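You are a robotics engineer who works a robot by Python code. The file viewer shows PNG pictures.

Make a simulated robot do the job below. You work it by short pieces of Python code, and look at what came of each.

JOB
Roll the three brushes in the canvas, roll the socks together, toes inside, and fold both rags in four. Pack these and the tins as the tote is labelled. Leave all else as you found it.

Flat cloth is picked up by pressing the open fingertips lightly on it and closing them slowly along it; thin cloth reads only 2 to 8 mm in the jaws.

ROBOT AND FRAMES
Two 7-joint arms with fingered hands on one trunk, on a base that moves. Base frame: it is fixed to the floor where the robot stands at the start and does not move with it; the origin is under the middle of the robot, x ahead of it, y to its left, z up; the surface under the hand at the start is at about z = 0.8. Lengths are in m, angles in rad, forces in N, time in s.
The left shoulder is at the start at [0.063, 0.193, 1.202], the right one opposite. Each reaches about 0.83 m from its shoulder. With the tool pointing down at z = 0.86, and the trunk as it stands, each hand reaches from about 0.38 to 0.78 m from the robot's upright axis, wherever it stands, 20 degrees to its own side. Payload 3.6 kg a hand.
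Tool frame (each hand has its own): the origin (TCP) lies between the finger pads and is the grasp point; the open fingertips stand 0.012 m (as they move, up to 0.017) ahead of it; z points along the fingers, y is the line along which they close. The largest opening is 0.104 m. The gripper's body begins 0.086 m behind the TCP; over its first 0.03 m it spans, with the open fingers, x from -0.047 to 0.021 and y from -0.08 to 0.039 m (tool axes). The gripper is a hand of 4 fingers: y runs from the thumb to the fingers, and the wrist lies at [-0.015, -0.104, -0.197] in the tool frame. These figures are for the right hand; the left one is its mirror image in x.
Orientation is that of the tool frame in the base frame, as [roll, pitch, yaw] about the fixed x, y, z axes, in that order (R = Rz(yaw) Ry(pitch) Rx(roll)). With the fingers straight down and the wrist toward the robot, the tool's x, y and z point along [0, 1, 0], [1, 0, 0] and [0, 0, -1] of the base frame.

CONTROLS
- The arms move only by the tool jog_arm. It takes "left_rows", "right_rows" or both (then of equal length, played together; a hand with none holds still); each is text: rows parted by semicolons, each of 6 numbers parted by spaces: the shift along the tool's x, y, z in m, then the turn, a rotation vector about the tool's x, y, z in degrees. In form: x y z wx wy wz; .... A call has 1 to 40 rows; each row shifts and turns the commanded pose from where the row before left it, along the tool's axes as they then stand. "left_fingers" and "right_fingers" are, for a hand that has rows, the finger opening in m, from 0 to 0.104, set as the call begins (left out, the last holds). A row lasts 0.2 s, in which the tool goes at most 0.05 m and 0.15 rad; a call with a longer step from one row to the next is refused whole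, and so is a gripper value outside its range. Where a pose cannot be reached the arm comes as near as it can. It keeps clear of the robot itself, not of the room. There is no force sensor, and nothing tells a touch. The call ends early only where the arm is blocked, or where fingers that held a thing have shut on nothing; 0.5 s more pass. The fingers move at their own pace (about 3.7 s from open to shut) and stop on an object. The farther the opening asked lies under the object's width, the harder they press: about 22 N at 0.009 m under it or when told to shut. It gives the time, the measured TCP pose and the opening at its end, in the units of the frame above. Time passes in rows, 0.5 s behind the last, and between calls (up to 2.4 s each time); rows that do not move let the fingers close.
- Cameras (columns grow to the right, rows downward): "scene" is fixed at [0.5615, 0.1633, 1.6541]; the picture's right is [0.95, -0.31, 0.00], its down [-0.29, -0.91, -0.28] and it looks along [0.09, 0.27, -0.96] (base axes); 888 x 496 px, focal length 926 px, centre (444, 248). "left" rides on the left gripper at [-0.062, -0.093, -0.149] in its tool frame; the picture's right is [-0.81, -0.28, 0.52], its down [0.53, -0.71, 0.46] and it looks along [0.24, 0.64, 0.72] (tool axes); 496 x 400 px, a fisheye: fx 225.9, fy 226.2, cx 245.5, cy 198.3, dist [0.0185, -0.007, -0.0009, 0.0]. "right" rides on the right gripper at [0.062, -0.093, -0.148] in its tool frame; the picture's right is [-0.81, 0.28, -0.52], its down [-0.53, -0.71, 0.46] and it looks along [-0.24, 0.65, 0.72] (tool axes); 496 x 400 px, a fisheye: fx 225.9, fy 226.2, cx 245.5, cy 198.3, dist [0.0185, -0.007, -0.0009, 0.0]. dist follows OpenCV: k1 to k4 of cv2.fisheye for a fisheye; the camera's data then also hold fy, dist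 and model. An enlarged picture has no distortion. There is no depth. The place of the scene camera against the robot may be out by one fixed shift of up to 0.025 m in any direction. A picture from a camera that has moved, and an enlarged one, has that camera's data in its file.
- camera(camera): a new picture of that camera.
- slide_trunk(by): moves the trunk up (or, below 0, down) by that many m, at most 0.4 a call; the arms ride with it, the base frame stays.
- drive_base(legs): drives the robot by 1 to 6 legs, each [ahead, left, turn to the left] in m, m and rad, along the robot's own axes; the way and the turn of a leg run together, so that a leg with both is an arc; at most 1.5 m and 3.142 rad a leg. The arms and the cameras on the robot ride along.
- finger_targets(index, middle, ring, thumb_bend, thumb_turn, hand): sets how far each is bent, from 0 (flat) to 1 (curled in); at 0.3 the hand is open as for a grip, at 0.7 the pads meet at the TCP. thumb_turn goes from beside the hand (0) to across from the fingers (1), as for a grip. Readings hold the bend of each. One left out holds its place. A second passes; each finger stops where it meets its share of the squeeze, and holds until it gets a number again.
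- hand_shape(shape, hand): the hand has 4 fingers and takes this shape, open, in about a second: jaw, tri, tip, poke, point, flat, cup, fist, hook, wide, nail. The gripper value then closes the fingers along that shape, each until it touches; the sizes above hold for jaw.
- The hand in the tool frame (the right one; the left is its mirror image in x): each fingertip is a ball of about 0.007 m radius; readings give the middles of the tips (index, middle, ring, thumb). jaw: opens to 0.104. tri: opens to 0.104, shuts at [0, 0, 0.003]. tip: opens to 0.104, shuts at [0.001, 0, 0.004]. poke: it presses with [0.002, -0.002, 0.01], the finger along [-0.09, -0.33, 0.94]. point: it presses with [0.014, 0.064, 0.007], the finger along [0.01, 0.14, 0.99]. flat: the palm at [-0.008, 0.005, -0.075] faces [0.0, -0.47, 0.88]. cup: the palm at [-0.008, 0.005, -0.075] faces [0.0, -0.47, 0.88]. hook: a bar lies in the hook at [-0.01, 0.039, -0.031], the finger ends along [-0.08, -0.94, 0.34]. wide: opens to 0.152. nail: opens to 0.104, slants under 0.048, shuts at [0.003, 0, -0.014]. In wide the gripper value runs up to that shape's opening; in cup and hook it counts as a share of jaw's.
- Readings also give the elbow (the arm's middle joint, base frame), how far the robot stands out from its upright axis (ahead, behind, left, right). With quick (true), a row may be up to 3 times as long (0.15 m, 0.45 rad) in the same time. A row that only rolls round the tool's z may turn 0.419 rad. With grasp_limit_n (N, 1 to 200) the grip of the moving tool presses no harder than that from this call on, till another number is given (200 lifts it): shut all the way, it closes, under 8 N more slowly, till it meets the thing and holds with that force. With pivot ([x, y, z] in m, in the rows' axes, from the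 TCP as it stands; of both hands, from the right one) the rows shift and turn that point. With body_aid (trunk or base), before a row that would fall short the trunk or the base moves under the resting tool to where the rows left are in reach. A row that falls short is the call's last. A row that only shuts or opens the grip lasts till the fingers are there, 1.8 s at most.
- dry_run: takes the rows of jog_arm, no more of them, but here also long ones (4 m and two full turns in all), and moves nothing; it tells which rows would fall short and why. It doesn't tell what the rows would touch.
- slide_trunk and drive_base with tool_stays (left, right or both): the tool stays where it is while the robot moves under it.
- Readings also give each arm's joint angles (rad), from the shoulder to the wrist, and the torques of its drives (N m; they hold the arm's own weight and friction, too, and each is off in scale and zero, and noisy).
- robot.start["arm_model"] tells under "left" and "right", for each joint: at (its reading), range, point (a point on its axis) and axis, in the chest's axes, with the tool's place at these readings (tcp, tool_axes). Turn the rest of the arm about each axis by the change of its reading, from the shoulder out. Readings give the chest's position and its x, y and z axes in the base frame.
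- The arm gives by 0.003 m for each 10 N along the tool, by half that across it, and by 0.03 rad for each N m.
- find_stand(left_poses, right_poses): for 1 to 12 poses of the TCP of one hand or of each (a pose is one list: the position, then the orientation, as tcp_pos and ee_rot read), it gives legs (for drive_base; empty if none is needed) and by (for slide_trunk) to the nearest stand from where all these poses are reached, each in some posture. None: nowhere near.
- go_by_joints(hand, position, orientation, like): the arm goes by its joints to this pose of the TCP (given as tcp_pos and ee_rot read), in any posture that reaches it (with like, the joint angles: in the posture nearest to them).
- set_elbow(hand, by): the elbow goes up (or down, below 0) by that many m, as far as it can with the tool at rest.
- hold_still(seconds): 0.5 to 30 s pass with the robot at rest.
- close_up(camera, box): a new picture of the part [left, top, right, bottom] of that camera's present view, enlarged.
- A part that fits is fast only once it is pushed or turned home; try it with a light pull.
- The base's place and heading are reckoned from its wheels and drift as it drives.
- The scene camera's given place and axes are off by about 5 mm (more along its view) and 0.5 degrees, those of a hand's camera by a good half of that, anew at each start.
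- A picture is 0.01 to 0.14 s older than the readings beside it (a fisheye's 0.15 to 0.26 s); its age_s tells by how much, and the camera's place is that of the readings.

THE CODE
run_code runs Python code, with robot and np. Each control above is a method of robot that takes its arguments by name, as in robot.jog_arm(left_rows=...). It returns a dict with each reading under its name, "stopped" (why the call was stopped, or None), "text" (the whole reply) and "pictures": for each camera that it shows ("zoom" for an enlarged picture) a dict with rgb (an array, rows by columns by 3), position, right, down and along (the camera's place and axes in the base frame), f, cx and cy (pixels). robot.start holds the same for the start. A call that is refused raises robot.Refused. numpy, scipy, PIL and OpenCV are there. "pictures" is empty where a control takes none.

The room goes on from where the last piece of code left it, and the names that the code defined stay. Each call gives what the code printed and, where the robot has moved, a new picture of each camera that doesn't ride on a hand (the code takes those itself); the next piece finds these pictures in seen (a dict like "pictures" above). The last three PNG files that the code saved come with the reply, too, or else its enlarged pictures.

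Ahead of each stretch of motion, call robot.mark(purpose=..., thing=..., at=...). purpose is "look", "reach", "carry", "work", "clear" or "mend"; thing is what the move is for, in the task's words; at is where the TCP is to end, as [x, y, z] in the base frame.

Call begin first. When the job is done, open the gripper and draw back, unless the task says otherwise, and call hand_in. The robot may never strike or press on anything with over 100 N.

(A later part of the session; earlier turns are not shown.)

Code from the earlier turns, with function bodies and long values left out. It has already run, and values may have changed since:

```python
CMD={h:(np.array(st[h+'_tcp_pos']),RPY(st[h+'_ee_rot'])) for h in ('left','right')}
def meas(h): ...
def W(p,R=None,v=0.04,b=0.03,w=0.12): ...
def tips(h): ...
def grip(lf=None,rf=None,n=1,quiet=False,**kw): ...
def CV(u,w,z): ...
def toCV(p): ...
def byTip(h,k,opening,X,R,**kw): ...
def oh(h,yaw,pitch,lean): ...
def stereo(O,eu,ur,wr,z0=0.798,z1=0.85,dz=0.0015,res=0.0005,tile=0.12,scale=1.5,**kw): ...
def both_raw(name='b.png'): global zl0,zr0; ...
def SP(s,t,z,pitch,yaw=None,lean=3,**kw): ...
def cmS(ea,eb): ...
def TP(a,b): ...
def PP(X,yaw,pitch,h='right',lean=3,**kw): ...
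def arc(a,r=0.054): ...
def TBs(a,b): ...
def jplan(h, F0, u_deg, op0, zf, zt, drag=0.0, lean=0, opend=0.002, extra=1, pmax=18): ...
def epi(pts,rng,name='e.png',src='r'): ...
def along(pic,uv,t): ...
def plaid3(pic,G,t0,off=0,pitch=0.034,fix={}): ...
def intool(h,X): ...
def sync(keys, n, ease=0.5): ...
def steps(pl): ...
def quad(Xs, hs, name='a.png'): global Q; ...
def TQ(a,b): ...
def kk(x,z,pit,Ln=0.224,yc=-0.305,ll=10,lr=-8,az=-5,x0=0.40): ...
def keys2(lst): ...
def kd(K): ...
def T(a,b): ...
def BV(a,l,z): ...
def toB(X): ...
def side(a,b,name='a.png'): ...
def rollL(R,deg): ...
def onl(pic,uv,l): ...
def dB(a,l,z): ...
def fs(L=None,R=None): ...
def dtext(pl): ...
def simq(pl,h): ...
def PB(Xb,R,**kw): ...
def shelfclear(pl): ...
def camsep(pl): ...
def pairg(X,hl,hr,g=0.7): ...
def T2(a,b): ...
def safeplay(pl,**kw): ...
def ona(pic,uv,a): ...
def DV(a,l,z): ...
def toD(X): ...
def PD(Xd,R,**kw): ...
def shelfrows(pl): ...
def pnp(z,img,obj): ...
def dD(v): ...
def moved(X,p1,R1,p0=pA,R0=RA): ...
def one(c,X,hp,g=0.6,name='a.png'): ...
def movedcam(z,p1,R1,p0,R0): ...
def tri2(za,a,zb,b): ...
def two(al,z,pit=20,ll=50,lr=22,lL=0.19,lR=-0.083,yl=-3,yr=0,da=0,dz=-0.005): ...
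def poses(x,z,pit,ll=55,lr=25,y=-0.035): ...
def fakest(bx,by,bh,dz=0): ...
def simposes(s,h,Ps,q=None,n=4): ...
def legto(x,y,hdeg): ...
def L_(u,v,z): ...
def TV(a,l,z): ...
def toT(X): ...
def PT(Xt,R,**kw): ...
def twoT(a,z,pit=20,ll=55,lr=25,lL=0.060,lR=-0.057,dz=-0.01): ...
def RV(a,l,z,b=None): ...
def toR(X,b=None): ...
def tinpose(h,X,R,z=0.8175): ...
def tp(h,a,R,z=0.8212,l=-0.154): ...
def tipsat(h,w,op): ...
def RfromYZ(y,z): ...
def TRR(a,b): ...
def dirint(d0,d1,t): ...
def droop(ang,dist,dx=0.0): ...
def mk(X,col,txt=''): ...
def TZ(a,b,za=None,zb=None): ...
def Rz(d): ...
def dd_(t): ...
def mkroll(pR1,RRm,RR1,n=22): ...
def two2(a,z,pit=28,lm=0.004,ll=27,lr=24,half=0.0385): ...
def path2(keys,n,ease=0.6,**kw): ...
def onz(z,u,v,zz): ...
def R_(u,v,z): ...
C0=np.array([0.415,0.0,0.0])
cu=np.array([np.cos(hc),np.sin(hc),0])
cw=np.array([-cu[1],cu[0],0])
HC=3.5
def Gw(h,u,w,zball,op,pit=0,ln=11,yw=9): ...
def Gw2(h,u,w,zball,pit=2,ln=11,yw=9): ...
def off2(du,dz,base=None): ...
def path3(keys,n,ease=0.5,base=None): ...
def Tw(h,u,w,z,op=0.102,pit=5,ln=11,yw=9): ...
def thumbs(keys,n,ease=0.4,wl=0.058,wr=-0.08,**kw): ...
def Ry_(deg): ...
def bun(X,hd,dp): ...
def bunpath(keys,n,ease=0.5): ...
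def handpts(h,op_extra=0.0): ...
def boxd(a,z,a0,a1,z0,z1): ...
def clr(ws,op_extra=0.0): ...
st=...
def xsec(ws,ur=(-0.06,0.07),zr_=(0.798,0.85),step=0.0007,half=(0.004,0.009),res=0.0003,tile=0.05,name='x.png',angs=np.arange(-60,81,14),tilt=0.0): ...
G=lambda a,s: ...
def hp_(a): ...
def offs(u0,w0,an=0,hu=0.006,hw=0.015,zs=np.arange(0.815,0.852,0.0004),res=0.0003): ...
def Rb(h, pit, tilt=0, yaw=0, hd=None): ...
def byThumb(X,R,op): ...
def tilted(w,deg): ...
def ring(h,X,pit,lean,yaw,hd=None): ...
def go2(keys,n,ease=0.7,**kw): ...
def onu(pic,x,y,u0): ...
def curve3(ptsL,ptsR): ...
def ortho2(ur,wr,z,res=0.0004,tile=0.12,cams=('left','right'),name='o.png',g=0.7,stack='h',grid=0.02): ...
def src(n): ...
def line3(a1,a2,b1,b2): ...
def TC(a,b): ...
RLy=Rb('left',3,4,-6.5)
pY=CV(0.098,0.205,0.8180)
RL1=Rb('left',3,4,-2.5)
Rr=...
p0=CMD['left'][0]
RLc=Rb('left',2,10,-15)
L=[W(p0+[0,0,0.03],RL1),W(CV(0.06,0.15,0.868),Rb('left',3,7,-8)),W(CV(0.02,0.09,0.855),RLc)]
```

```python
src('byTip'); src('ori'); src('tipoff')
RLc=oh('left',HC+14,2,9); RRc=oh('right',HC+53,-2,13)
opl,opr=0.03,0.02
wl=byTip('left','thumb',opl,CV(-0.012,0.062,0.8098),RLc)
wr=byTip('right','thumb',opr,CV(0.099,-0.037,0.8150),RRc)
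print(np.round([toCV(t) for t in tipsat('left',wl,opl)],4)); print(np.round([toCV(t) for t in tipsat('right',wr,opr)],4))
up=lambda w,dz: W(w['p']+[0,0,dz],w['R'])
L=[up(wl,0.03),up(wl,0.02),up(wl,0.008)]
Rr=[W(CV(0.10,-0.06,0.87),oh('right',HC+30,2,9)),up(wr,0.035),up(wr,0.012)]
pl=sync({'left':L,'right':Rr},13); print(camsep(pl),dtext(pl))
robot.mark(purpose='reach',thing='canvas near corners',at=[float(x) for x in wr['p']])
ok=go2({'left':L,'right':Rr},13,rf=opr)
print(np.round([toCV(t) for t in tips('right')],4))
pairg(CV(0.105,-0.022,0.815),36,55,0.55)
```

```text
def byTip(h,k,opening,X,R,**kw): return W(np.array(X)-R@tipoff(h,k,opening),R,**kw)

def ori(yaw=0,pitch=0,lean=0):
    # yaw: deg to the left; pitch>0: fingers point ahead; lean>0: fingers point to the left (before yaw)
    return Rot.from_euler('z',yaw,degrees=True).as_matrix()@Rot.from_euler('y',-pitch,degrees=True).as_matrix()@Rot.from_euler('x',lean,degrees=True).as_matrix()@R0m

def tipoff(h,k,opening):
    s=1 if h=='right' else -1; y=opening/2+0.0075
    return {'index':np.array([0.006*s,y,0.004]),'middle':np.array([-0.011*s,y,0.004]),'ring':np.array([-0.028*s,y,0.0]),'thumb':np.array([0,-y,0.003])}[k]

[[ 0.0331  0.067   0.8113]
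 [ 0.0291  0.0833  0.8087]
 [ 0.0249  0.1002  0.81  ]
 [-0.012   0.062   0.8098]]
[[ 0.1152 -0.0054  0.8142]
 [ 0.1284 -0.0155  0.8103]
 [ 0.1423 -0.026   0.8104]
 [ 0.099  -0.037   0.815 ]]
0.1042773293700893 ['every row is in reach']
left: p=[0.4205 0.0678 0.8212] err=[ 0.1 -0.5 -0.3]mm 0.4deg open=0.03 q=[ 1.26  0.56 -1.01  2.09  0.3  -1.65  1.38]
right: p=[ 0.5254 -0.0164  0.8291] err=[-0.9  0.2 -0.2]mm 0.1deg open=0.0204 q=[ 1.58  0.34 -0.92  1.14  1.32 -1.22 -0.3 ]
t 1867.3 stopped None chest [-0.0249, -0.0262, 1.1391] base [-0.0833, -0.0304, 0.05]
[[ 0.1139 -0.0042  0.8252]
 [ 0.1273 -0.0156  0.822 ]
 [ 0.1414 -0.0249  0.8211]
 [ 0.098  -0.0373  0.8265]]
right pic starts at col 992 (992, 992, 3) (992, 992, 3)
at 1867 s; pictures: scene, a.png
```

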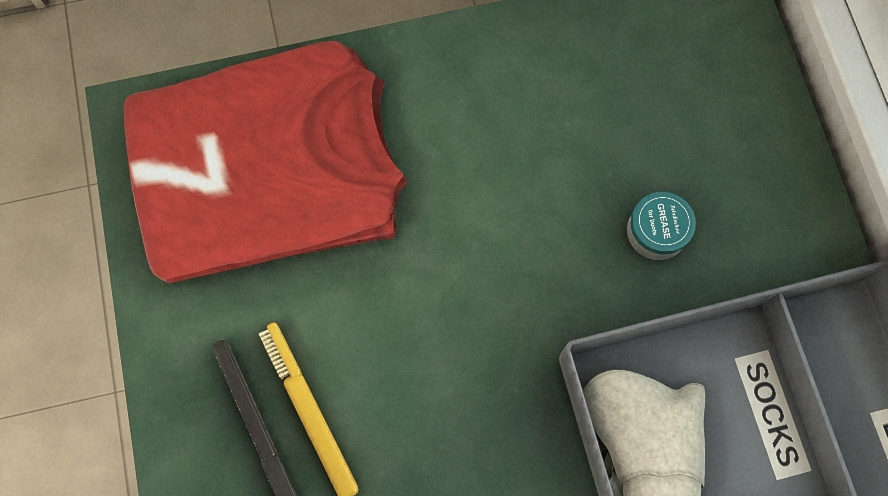

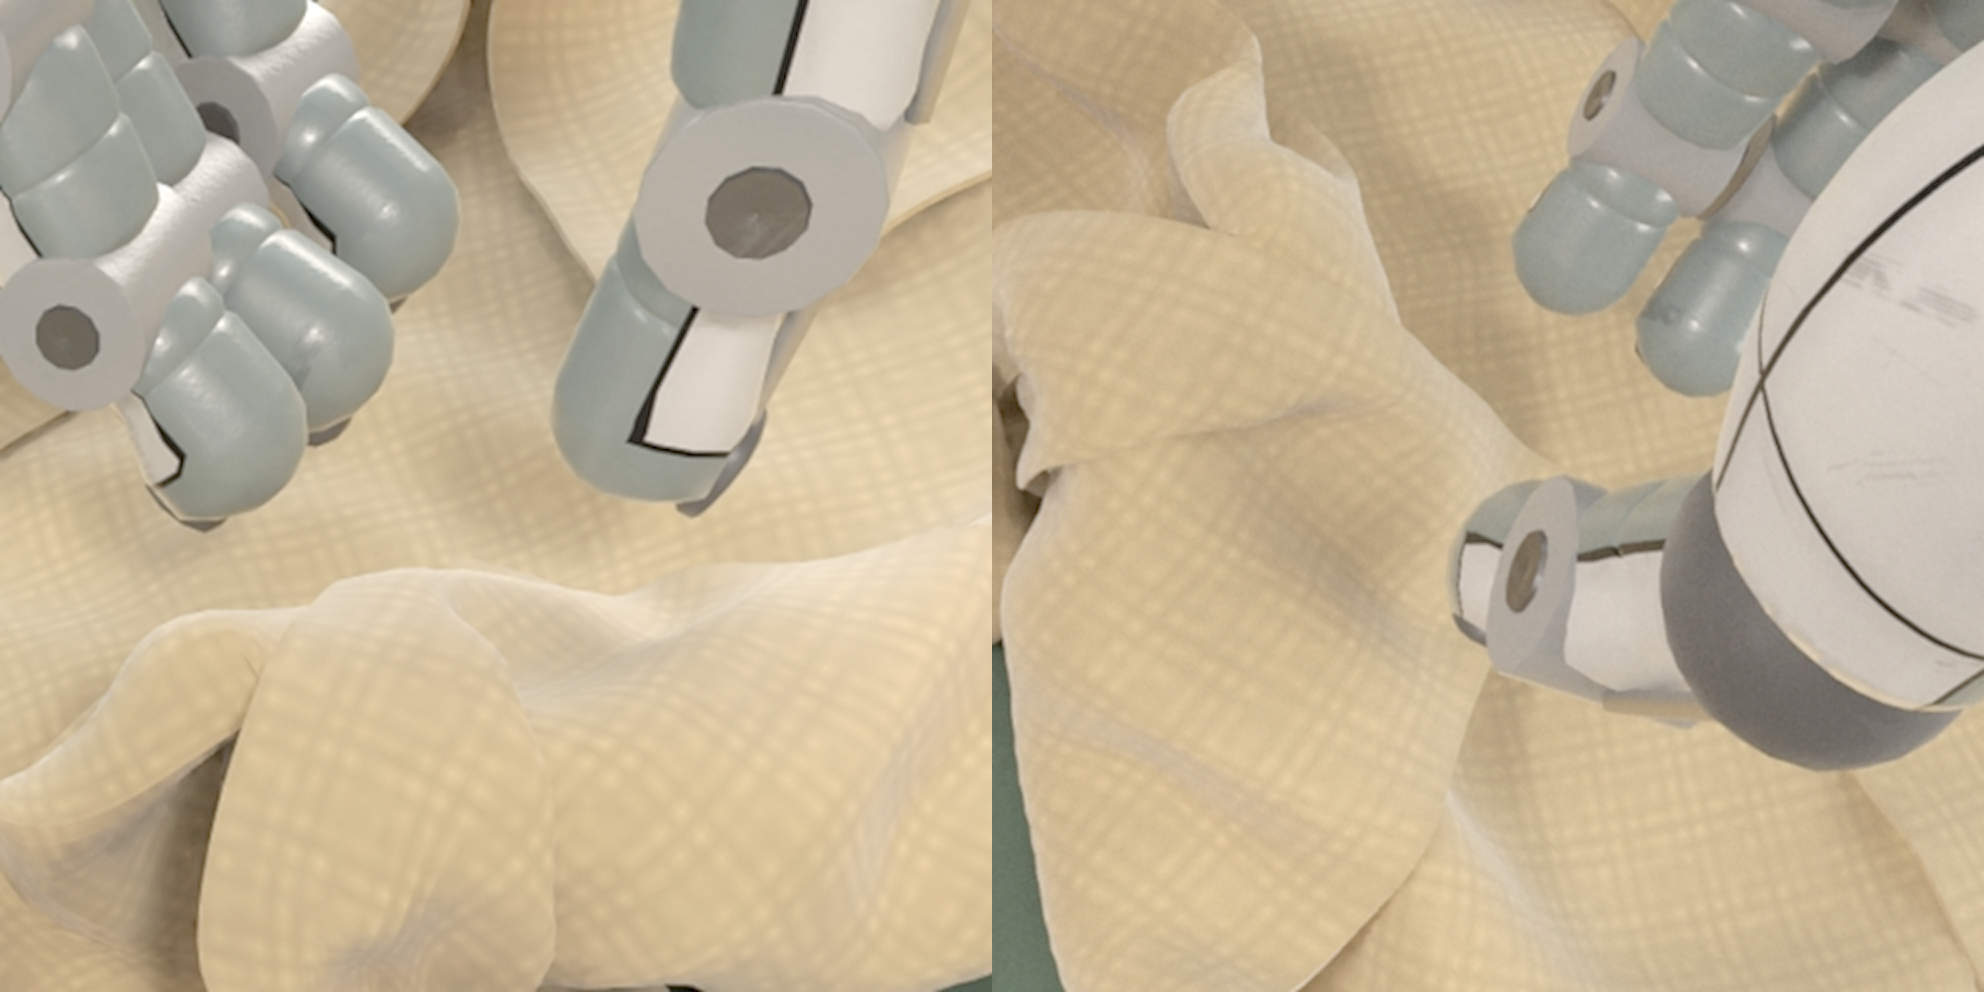

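```python
RLc=oh('left',HC+14,2,5); RRc=oh('right',HC+53,-3,-6)
wl=byTip('left','thumb',opl,CV(-0.012,0.062,0.8095),RLc)
wr=byTip('right','thumb',opr,CV(0.099,-0.0355,0.8148),RRc)
print(np.round([toCV(t) for t in tipsat('left',wl,opl)],4)); print(np.round([toCV(t) for t in tipsat('right',wr,opr)],4))
L=[up(wl,0.005),wl]; Rr=[W(wr['p']+[0,0,0.008],oh('right',HC+53,-3,-3)),wr]
pl=sync({'left':L,'right':Rr},8); print(camsep(pl),dtext(pl))
if camsep(pl)>0.062:
    robot.mark(purpose='reach',thing='canvas near corners',at=[float(x) for x in wr['p']])
    ok=go2({'left':L,'right':Rr},8)
print(np.round([toCV(t) for t in tips('right')],4)); print(np.round([toCV(t) for t in tips('left')],4))
pairg(CV(0.105,-0.022,0.815),36,55,0.55)
one('left',CV(0.01,0.065,0.808),50,name='c.png')
```

```text
[[ 0.0331  0.067   0.8106]
 [ 0.0291  0.0834  0.8091]
 [ 0.0248  0.1002  0.8116]
 [-0.012   0.062   0.8095]]
[[ 0.1153 -0.0041  0.8113]
 [ 0.1289 -0.0142  0.8131]
 [ 0.1422 -0.0239  0.8189]
 [ 0.099  -0.0355  0.8148]]
0.08067526239079315 ['every row is in reach']
left: p=[0.4204 0.0679 0.8135] err=[-0.1 -0.2  0.2]mm 0.2deg open=0.03 q=[ 1.28  0.53 -1.04  2.05  0.27 -1.69  1.35]
right: p=[ 0.5241 -0.014   0.8165] err=[-1.4  0.5 -0.4]mm 0.3deg open=0.0204 q=[ 1.57  0.39 -1.08  1.41  1.   -1.13 -0.12]
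t 1869.3 stopped None chest [-0.0251, -0.0263, 1.1397] base [-0.0833, -0.0304, 0.05]
[[ 0.1138 -0.0028  0.8101]
 [ 0.1274 -0.014   0.8127]
 [ 0.1412 -0.0228  0.8172]
 [ 0.0976 -0.0355  0.8143]]
[[ 0.0322  0.0658  0.8106]
 [ 0.0287  0.0829  0.809 ]
 [ 0.0243  0.1002  0.812 ]
 [-0.0124  0.0612  0.81  ]]
right pic starts at col 992 (992, 992, 3) (992, 992, 3)
at 1869 s; pictures: scene, a.png, c.png
```

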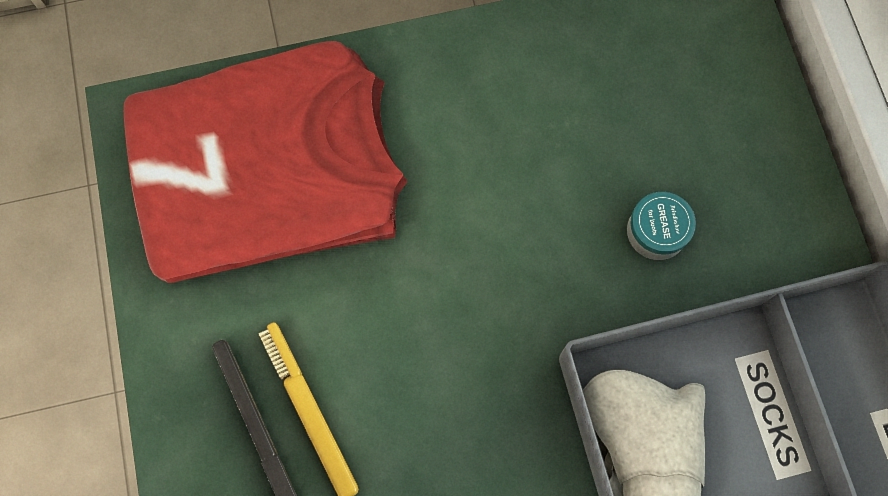

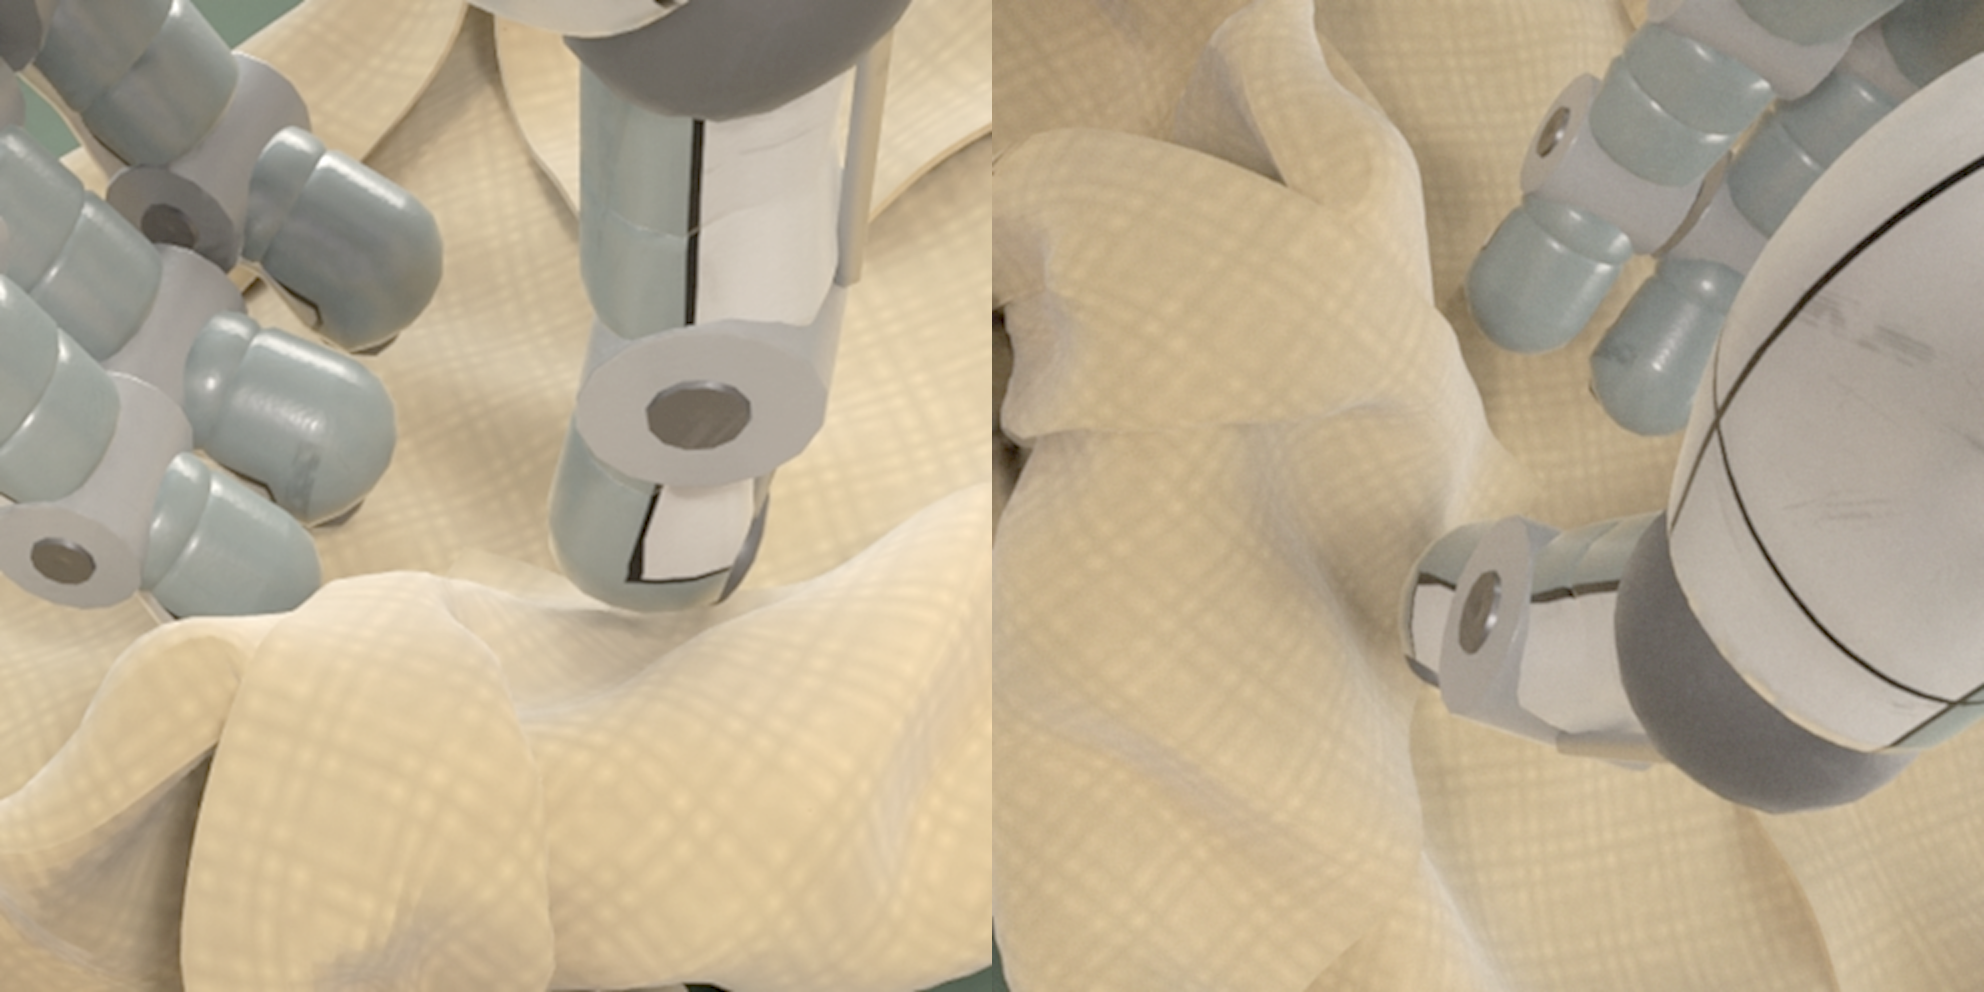

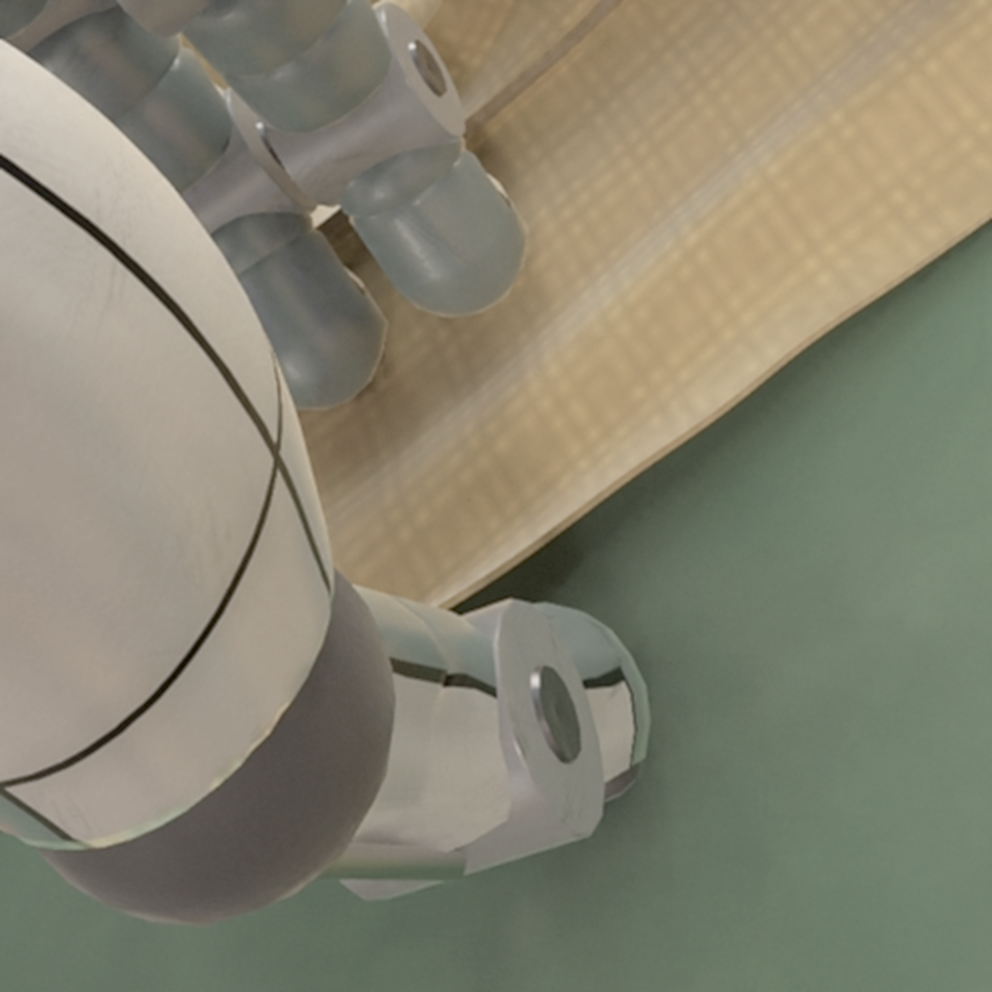

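```python
robot.mark(purpose='mend',thing='canvas near corners',at=[float(x) for x in wr['p']])
r1=W(wr['p']+[0,0,0.003]-0.001*RRc[:,1],RRc); r2=W(wr['p']+[0,0,0.0035]-0.003*RRc[:,1],RRc)
l1=W(wl['p']+[0,0,0.0],RLc); l2=W(wl['p']+[0,0,0.0003]+0.002*RLc[:,1],RLc)
go2({'left':[l1,l2],'right':[r1,r2]},4,0.0,lf=0.0,rf=0.0,grasp_limit_n=15)
grip(lf=0.0,rf=0.0,n=1,quiet=True)
print(st['left_fingertips'],st['right_fingertips'])
go2({'left':[up(l2,0.03)],'right':[W(r2['p']+[0,0,0.035]-0.012*cu-0.008*cw,oh('right',HC+50,-3,-3))]},7)
pairg(CV(0.09,-0.025,0.825),50,70,0.55)
one('left',CV(0.015,0.065,0.825),70,name='c.png')
```

```text
left: p=[0.4221 0.0685 0.8143] err=[-0.3 -0.2  0.7]mm 0.2deg open=0.0 q=[ 1.28  0.53 -1.04  2.05  0.28 -1.69  1.35]
right: p=[ 0.5226 -0.0171  0.8202] err=[-1.2 -0.1 -0.3]mm 0.3deg open=0.0 q=[ 1.57  0.4  -1.07  1.43  1.   -1.14 -0.11]
t 1870.6 stopped None chest [-0.0251, -0.0263, 1.1397] base [-0.0833, -0.0304, 0.05]
[[-0.0048, 0.0041, 0.0045], [0.0118, -0.0001, 0.0044], [0.0269, 0.0004, 0.0002], [-0.0001, -0.0021, 0.0035]] [[0.0058, 0.0032, 0.004], [-0.0114, 0.0003, 0.004], [-0.0284, 0.0001, 0.001], [-0.0007, -0.0033, 0.0028]]
left: p=[0.4223 0.0678 0.8435] err=[-0.1 -0.9 -0.1]mm 0.2deg open=0.0 q=[ 1.34  0.52 -1.02  2.09  0.34 -1.76  1.34]
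right: p=[ 0.5116 -0.0258  0.855 ] err=[-0.7 -0.1 -0.5]mm 0.3deg open=0.0 q=[ 1.6   0.44 -1.03  1.52  1.04 -1.23 -0.02]
t 1873.4 stopped None chest [-0.0249, -0.0262, 1.1394] base [-0.0833, -0.0304, 0.05]
right pic starts at col 992 (992, 992, 3) (992, 992, 3)
at 1874 s; pictures: scene, a.png, c.png
```

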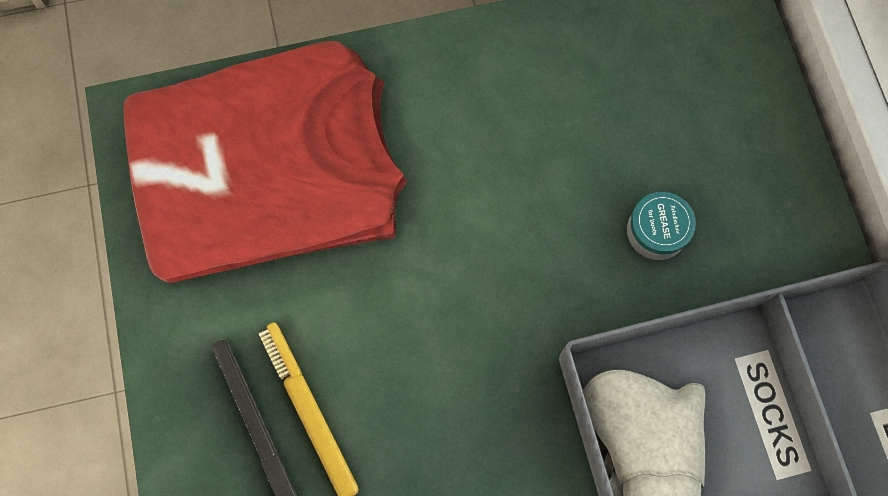

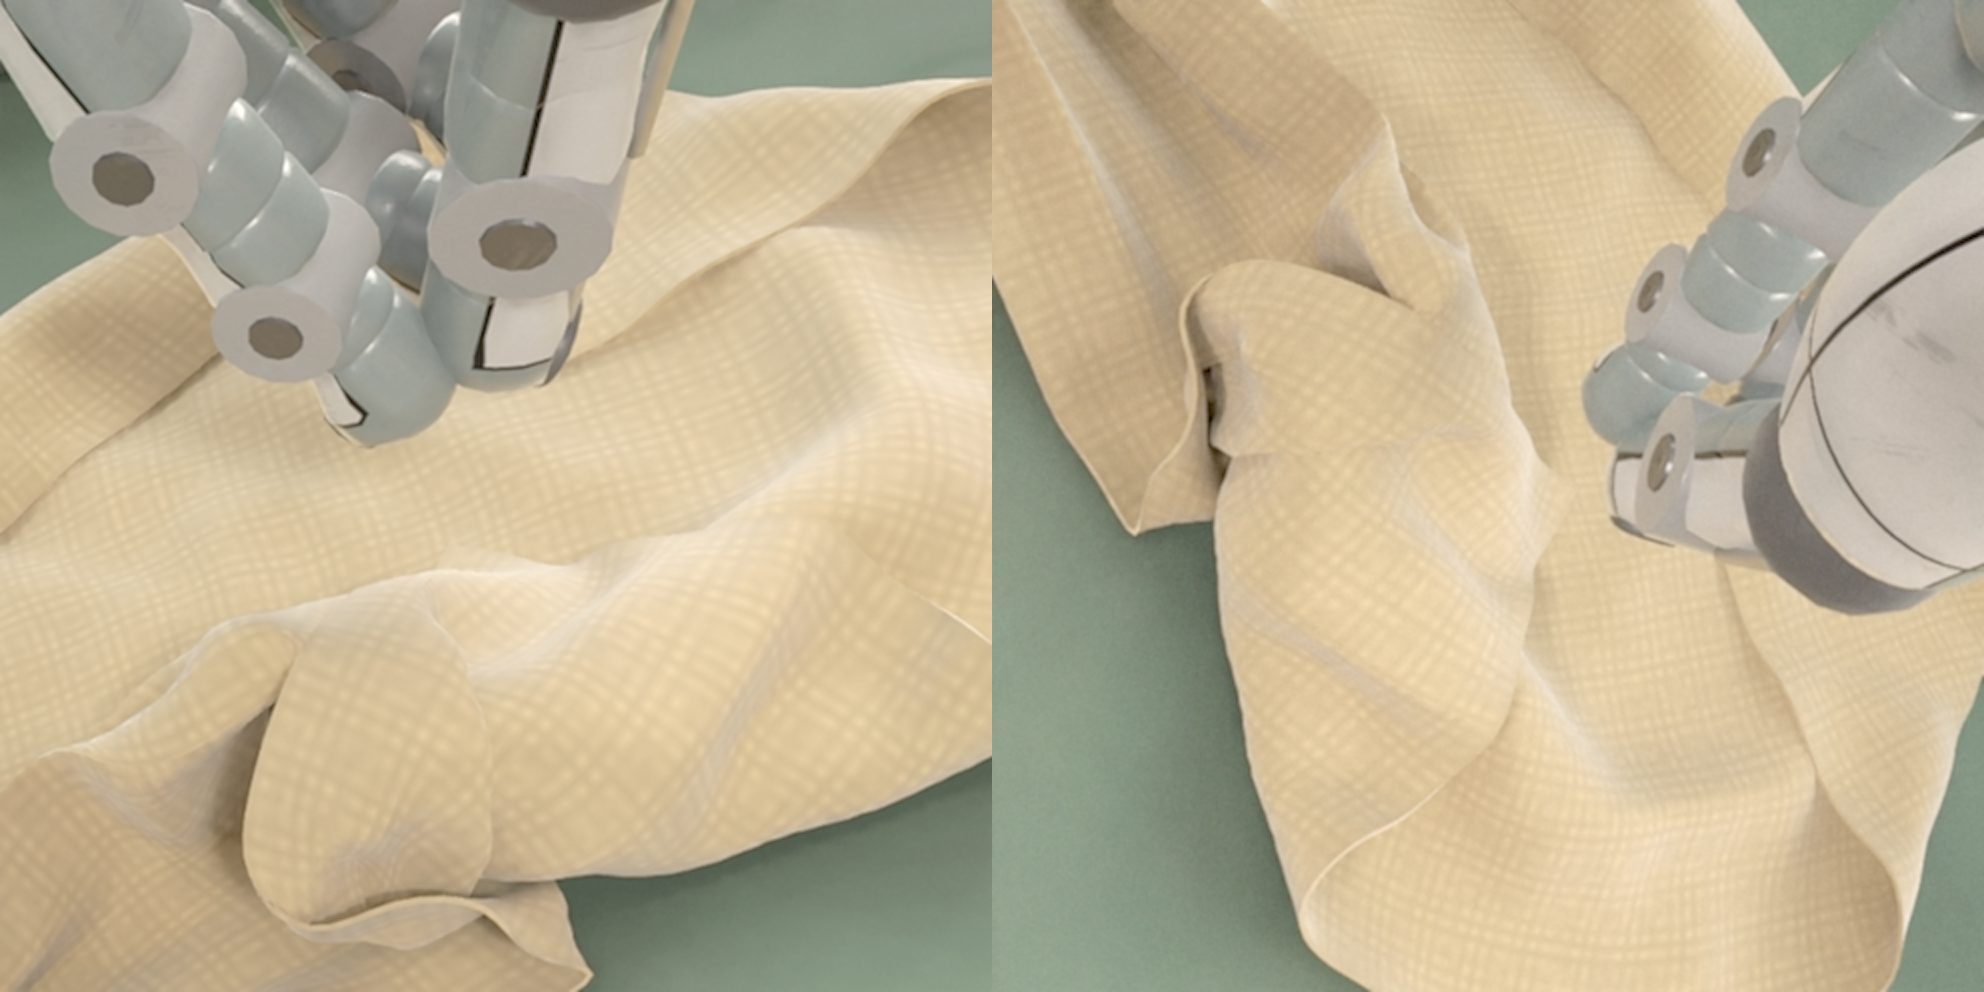

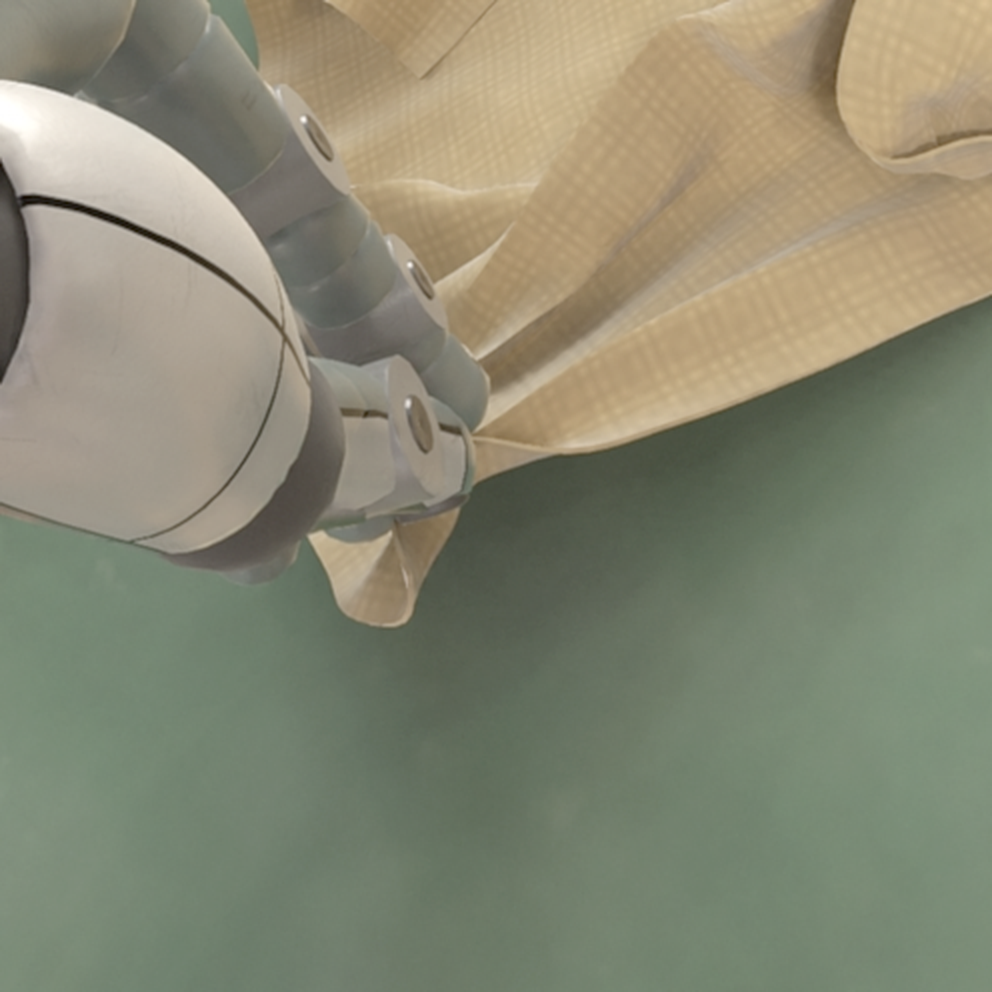

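```python
pl_=CV(-0.035,0.125,0.865)
robot.mark(purpose='mend',thing='canvas near left corner',at=[float(x) for x in pl_])
go2({'left':[W(pl_,oh('left',HC+12,3,8))],'right':[W(CV(0.085,-0.045,0.872),oh('right',HC+35,0,3))]},10,rf=0.025)
pairg(CV(0.07,-0.005,0.82),60,85,0.55)
ortho2((-0.06,0.22),(-0.15,0.16),0.812,res=0.00035)
```

```text
left: p=[0.3725 0.1223 0.8653] err=[ 0.1 -0.3  0.3]mm 0.4deg open=0.0 q=[ 1.24  0.79 -0.91  2.36  0.44 -1.71  1.36]
right: p=[ 0.502  -0.0398  0.8719] err=[-0.6 -0.1 -0.1]mm 0.3deg open=0.0233 q=[ 1.54  0.52 -0.96  1.67  0.94 -1.25  0.31]
t 1876.1 stopped None chest [-0.0249, -0.0263, 1.1393] base [-0.0833, -0.0304, 0.05]
right pic starts at col 992 (992, 992, 3) (992, 992, 3)
at 1876 s; pictures: scene, a.png, o.png
```

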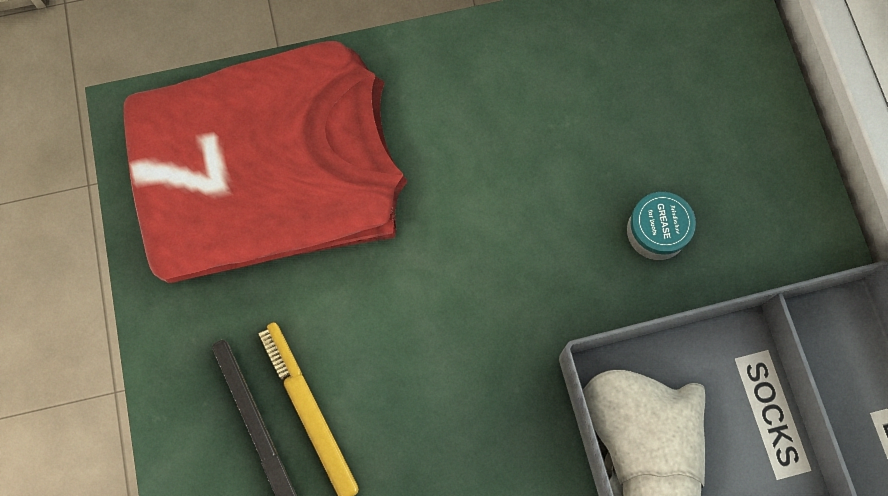

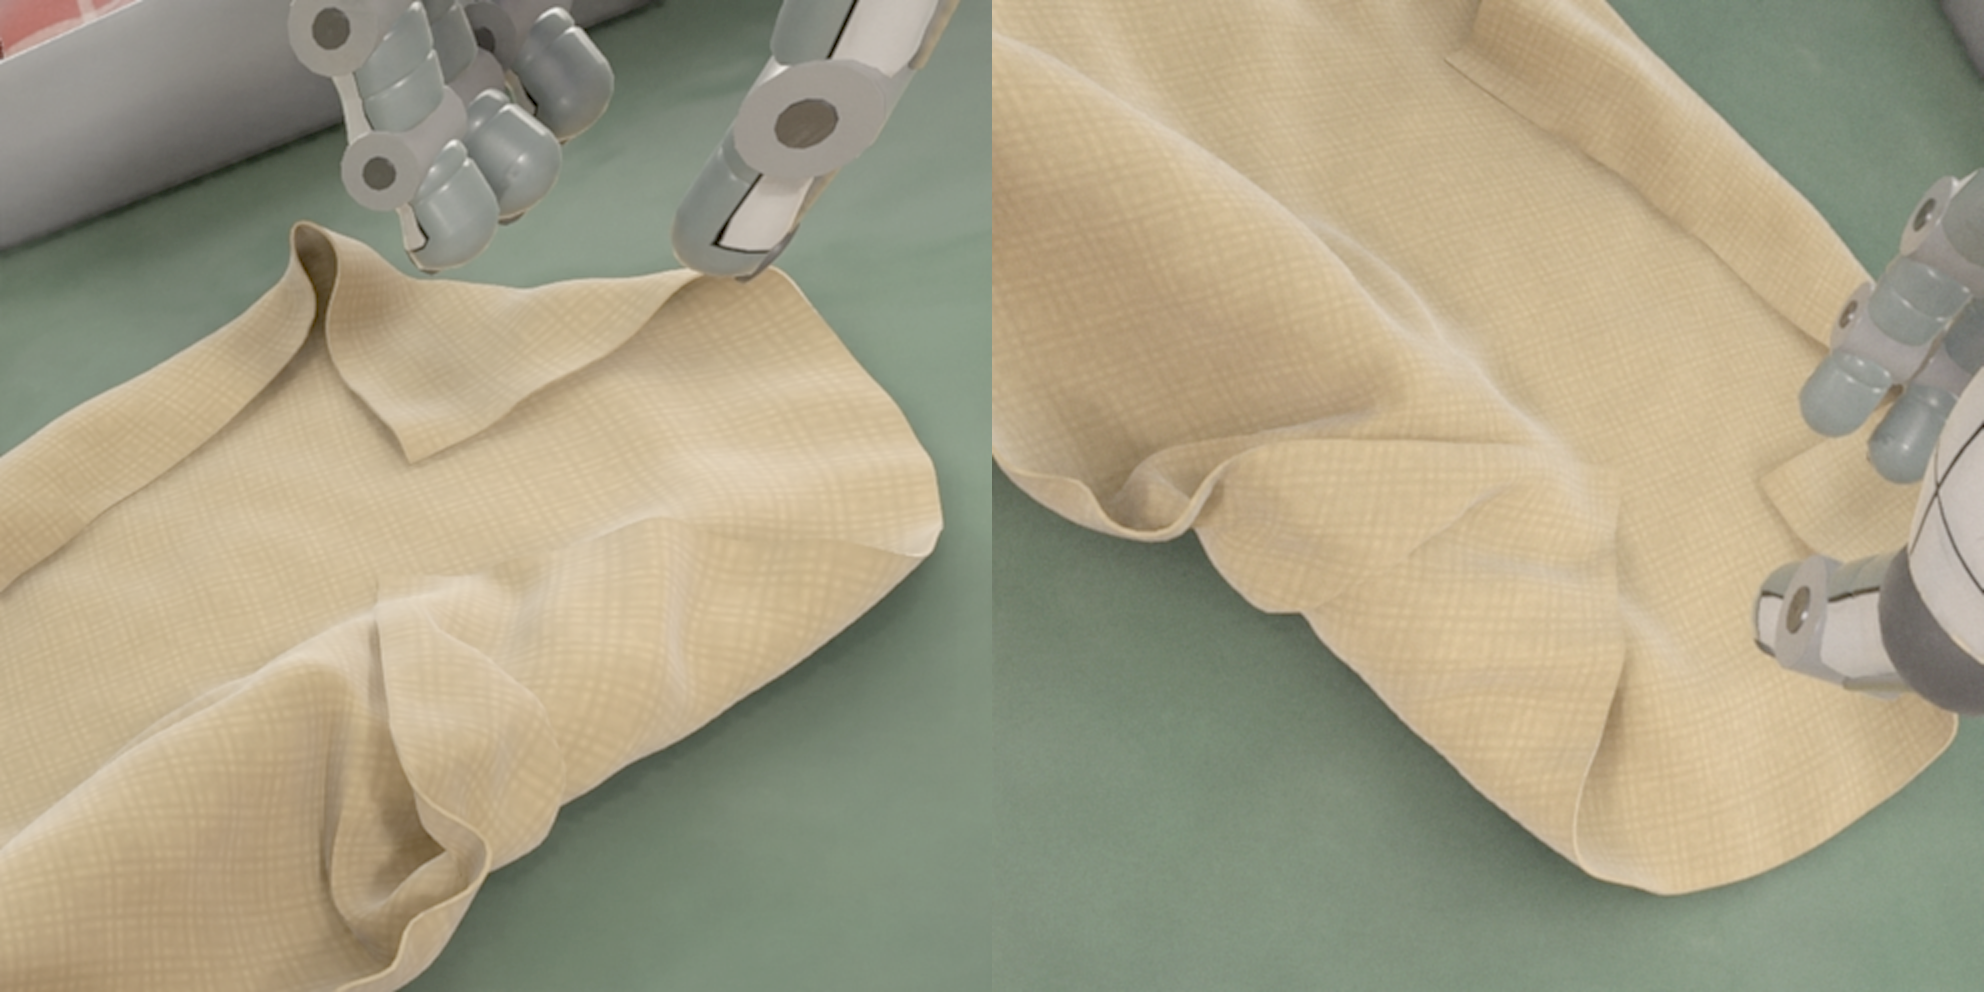

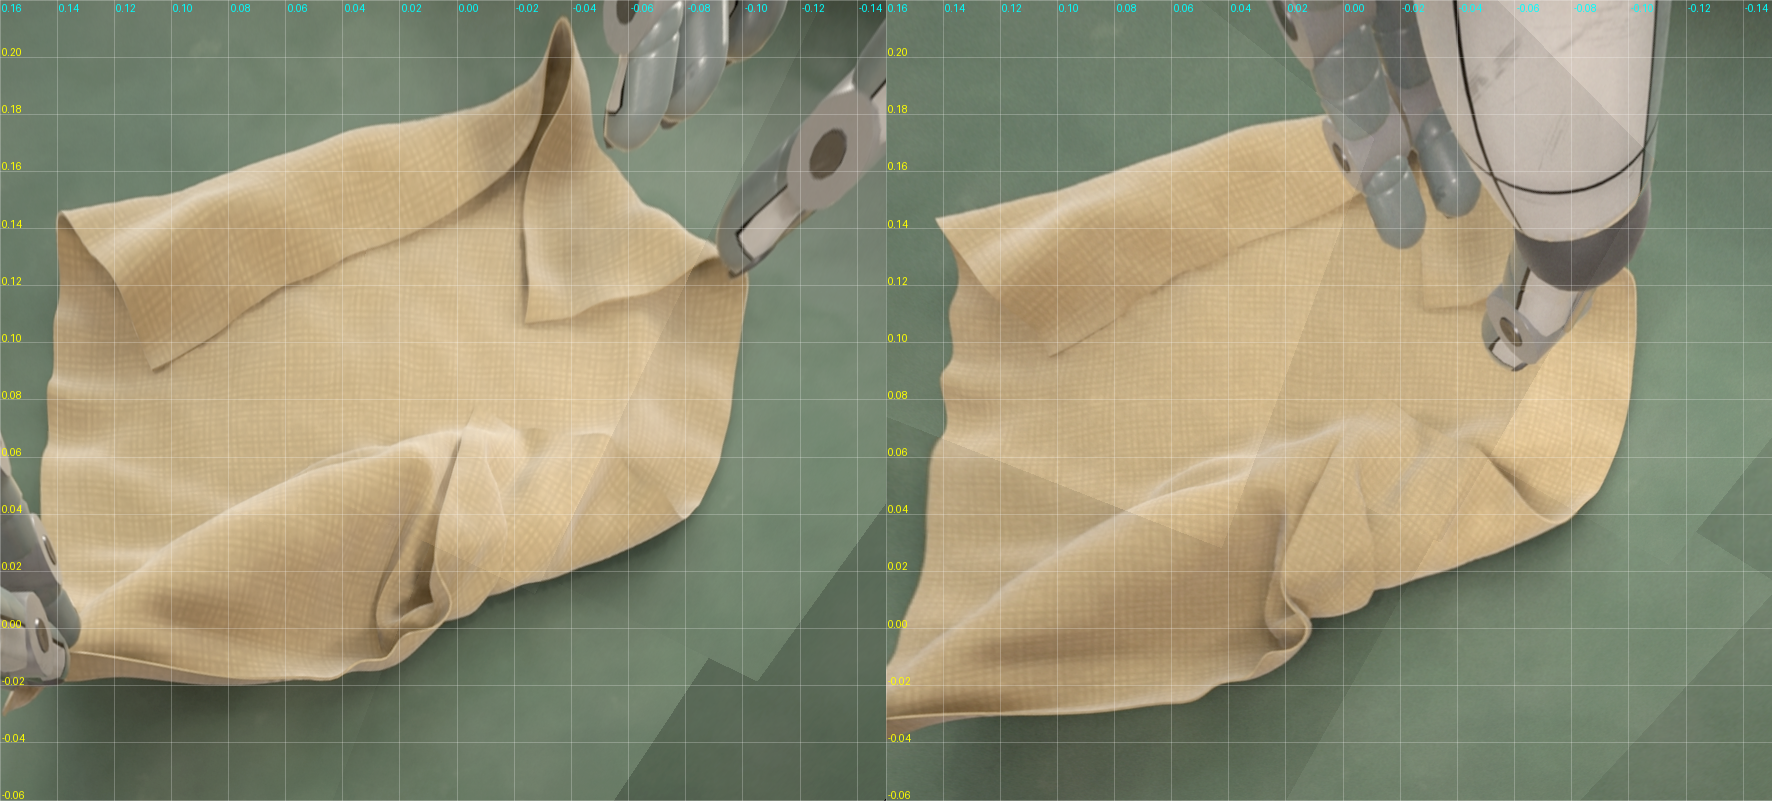

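```python
for tgt,pit in [(CV(-0.045,0.125,0.965),12),(CV(-0.035,0.135,0.97),20),(CV(-0.02,0.14,0.975),25)]:
    k={'left':[W(tgt,oh('left',HC+5,pit,12))],'right':[W(CV(0.05,-0.075,0.885),oh('right',HC+25,3,5))]}
    pl=sync(k,10); print(camsep(pl),dtext(pl))
    if dtext(pl)==['every row is in reach']:
        robot.mark(purpose='mend',thing='canvas near left corner',at=[float(x) for x in tgt])
        go2(k,11,rf=0.03); break
pairg(CV(0.03,0.01,0.83),60,90,0.55)
both_raw()
```

```text
0.15878267429632392 ['left hand would fall short: row 8, 9 (row 8: joint 4 at its end (1 is at the shoulder); short by 0.008 m and 0.017 rad; the last pose is in reach with the trunk moved by ']
0.15957707820257605 ['left hand would fall short: row 7, 8, 9 (row 7: joint 4 at its end (1 is at the shoulder); short by 0.013 m and 0.035 rad; the last pose is in reach with the trunk moved ']
0.15965481419232402 ['left hand would fall short: row 7, 8, 9 (row 7: joint 4 at its end (1 is at the shoulder); short by 0.013 m and 0.052 rad; the last pose is in reach with the trunk moved ']
right pic starts at col 992 (992, 992, 3) (992, 992, 3)
at 1876 s; pictures: scene, a.png, b.png
```

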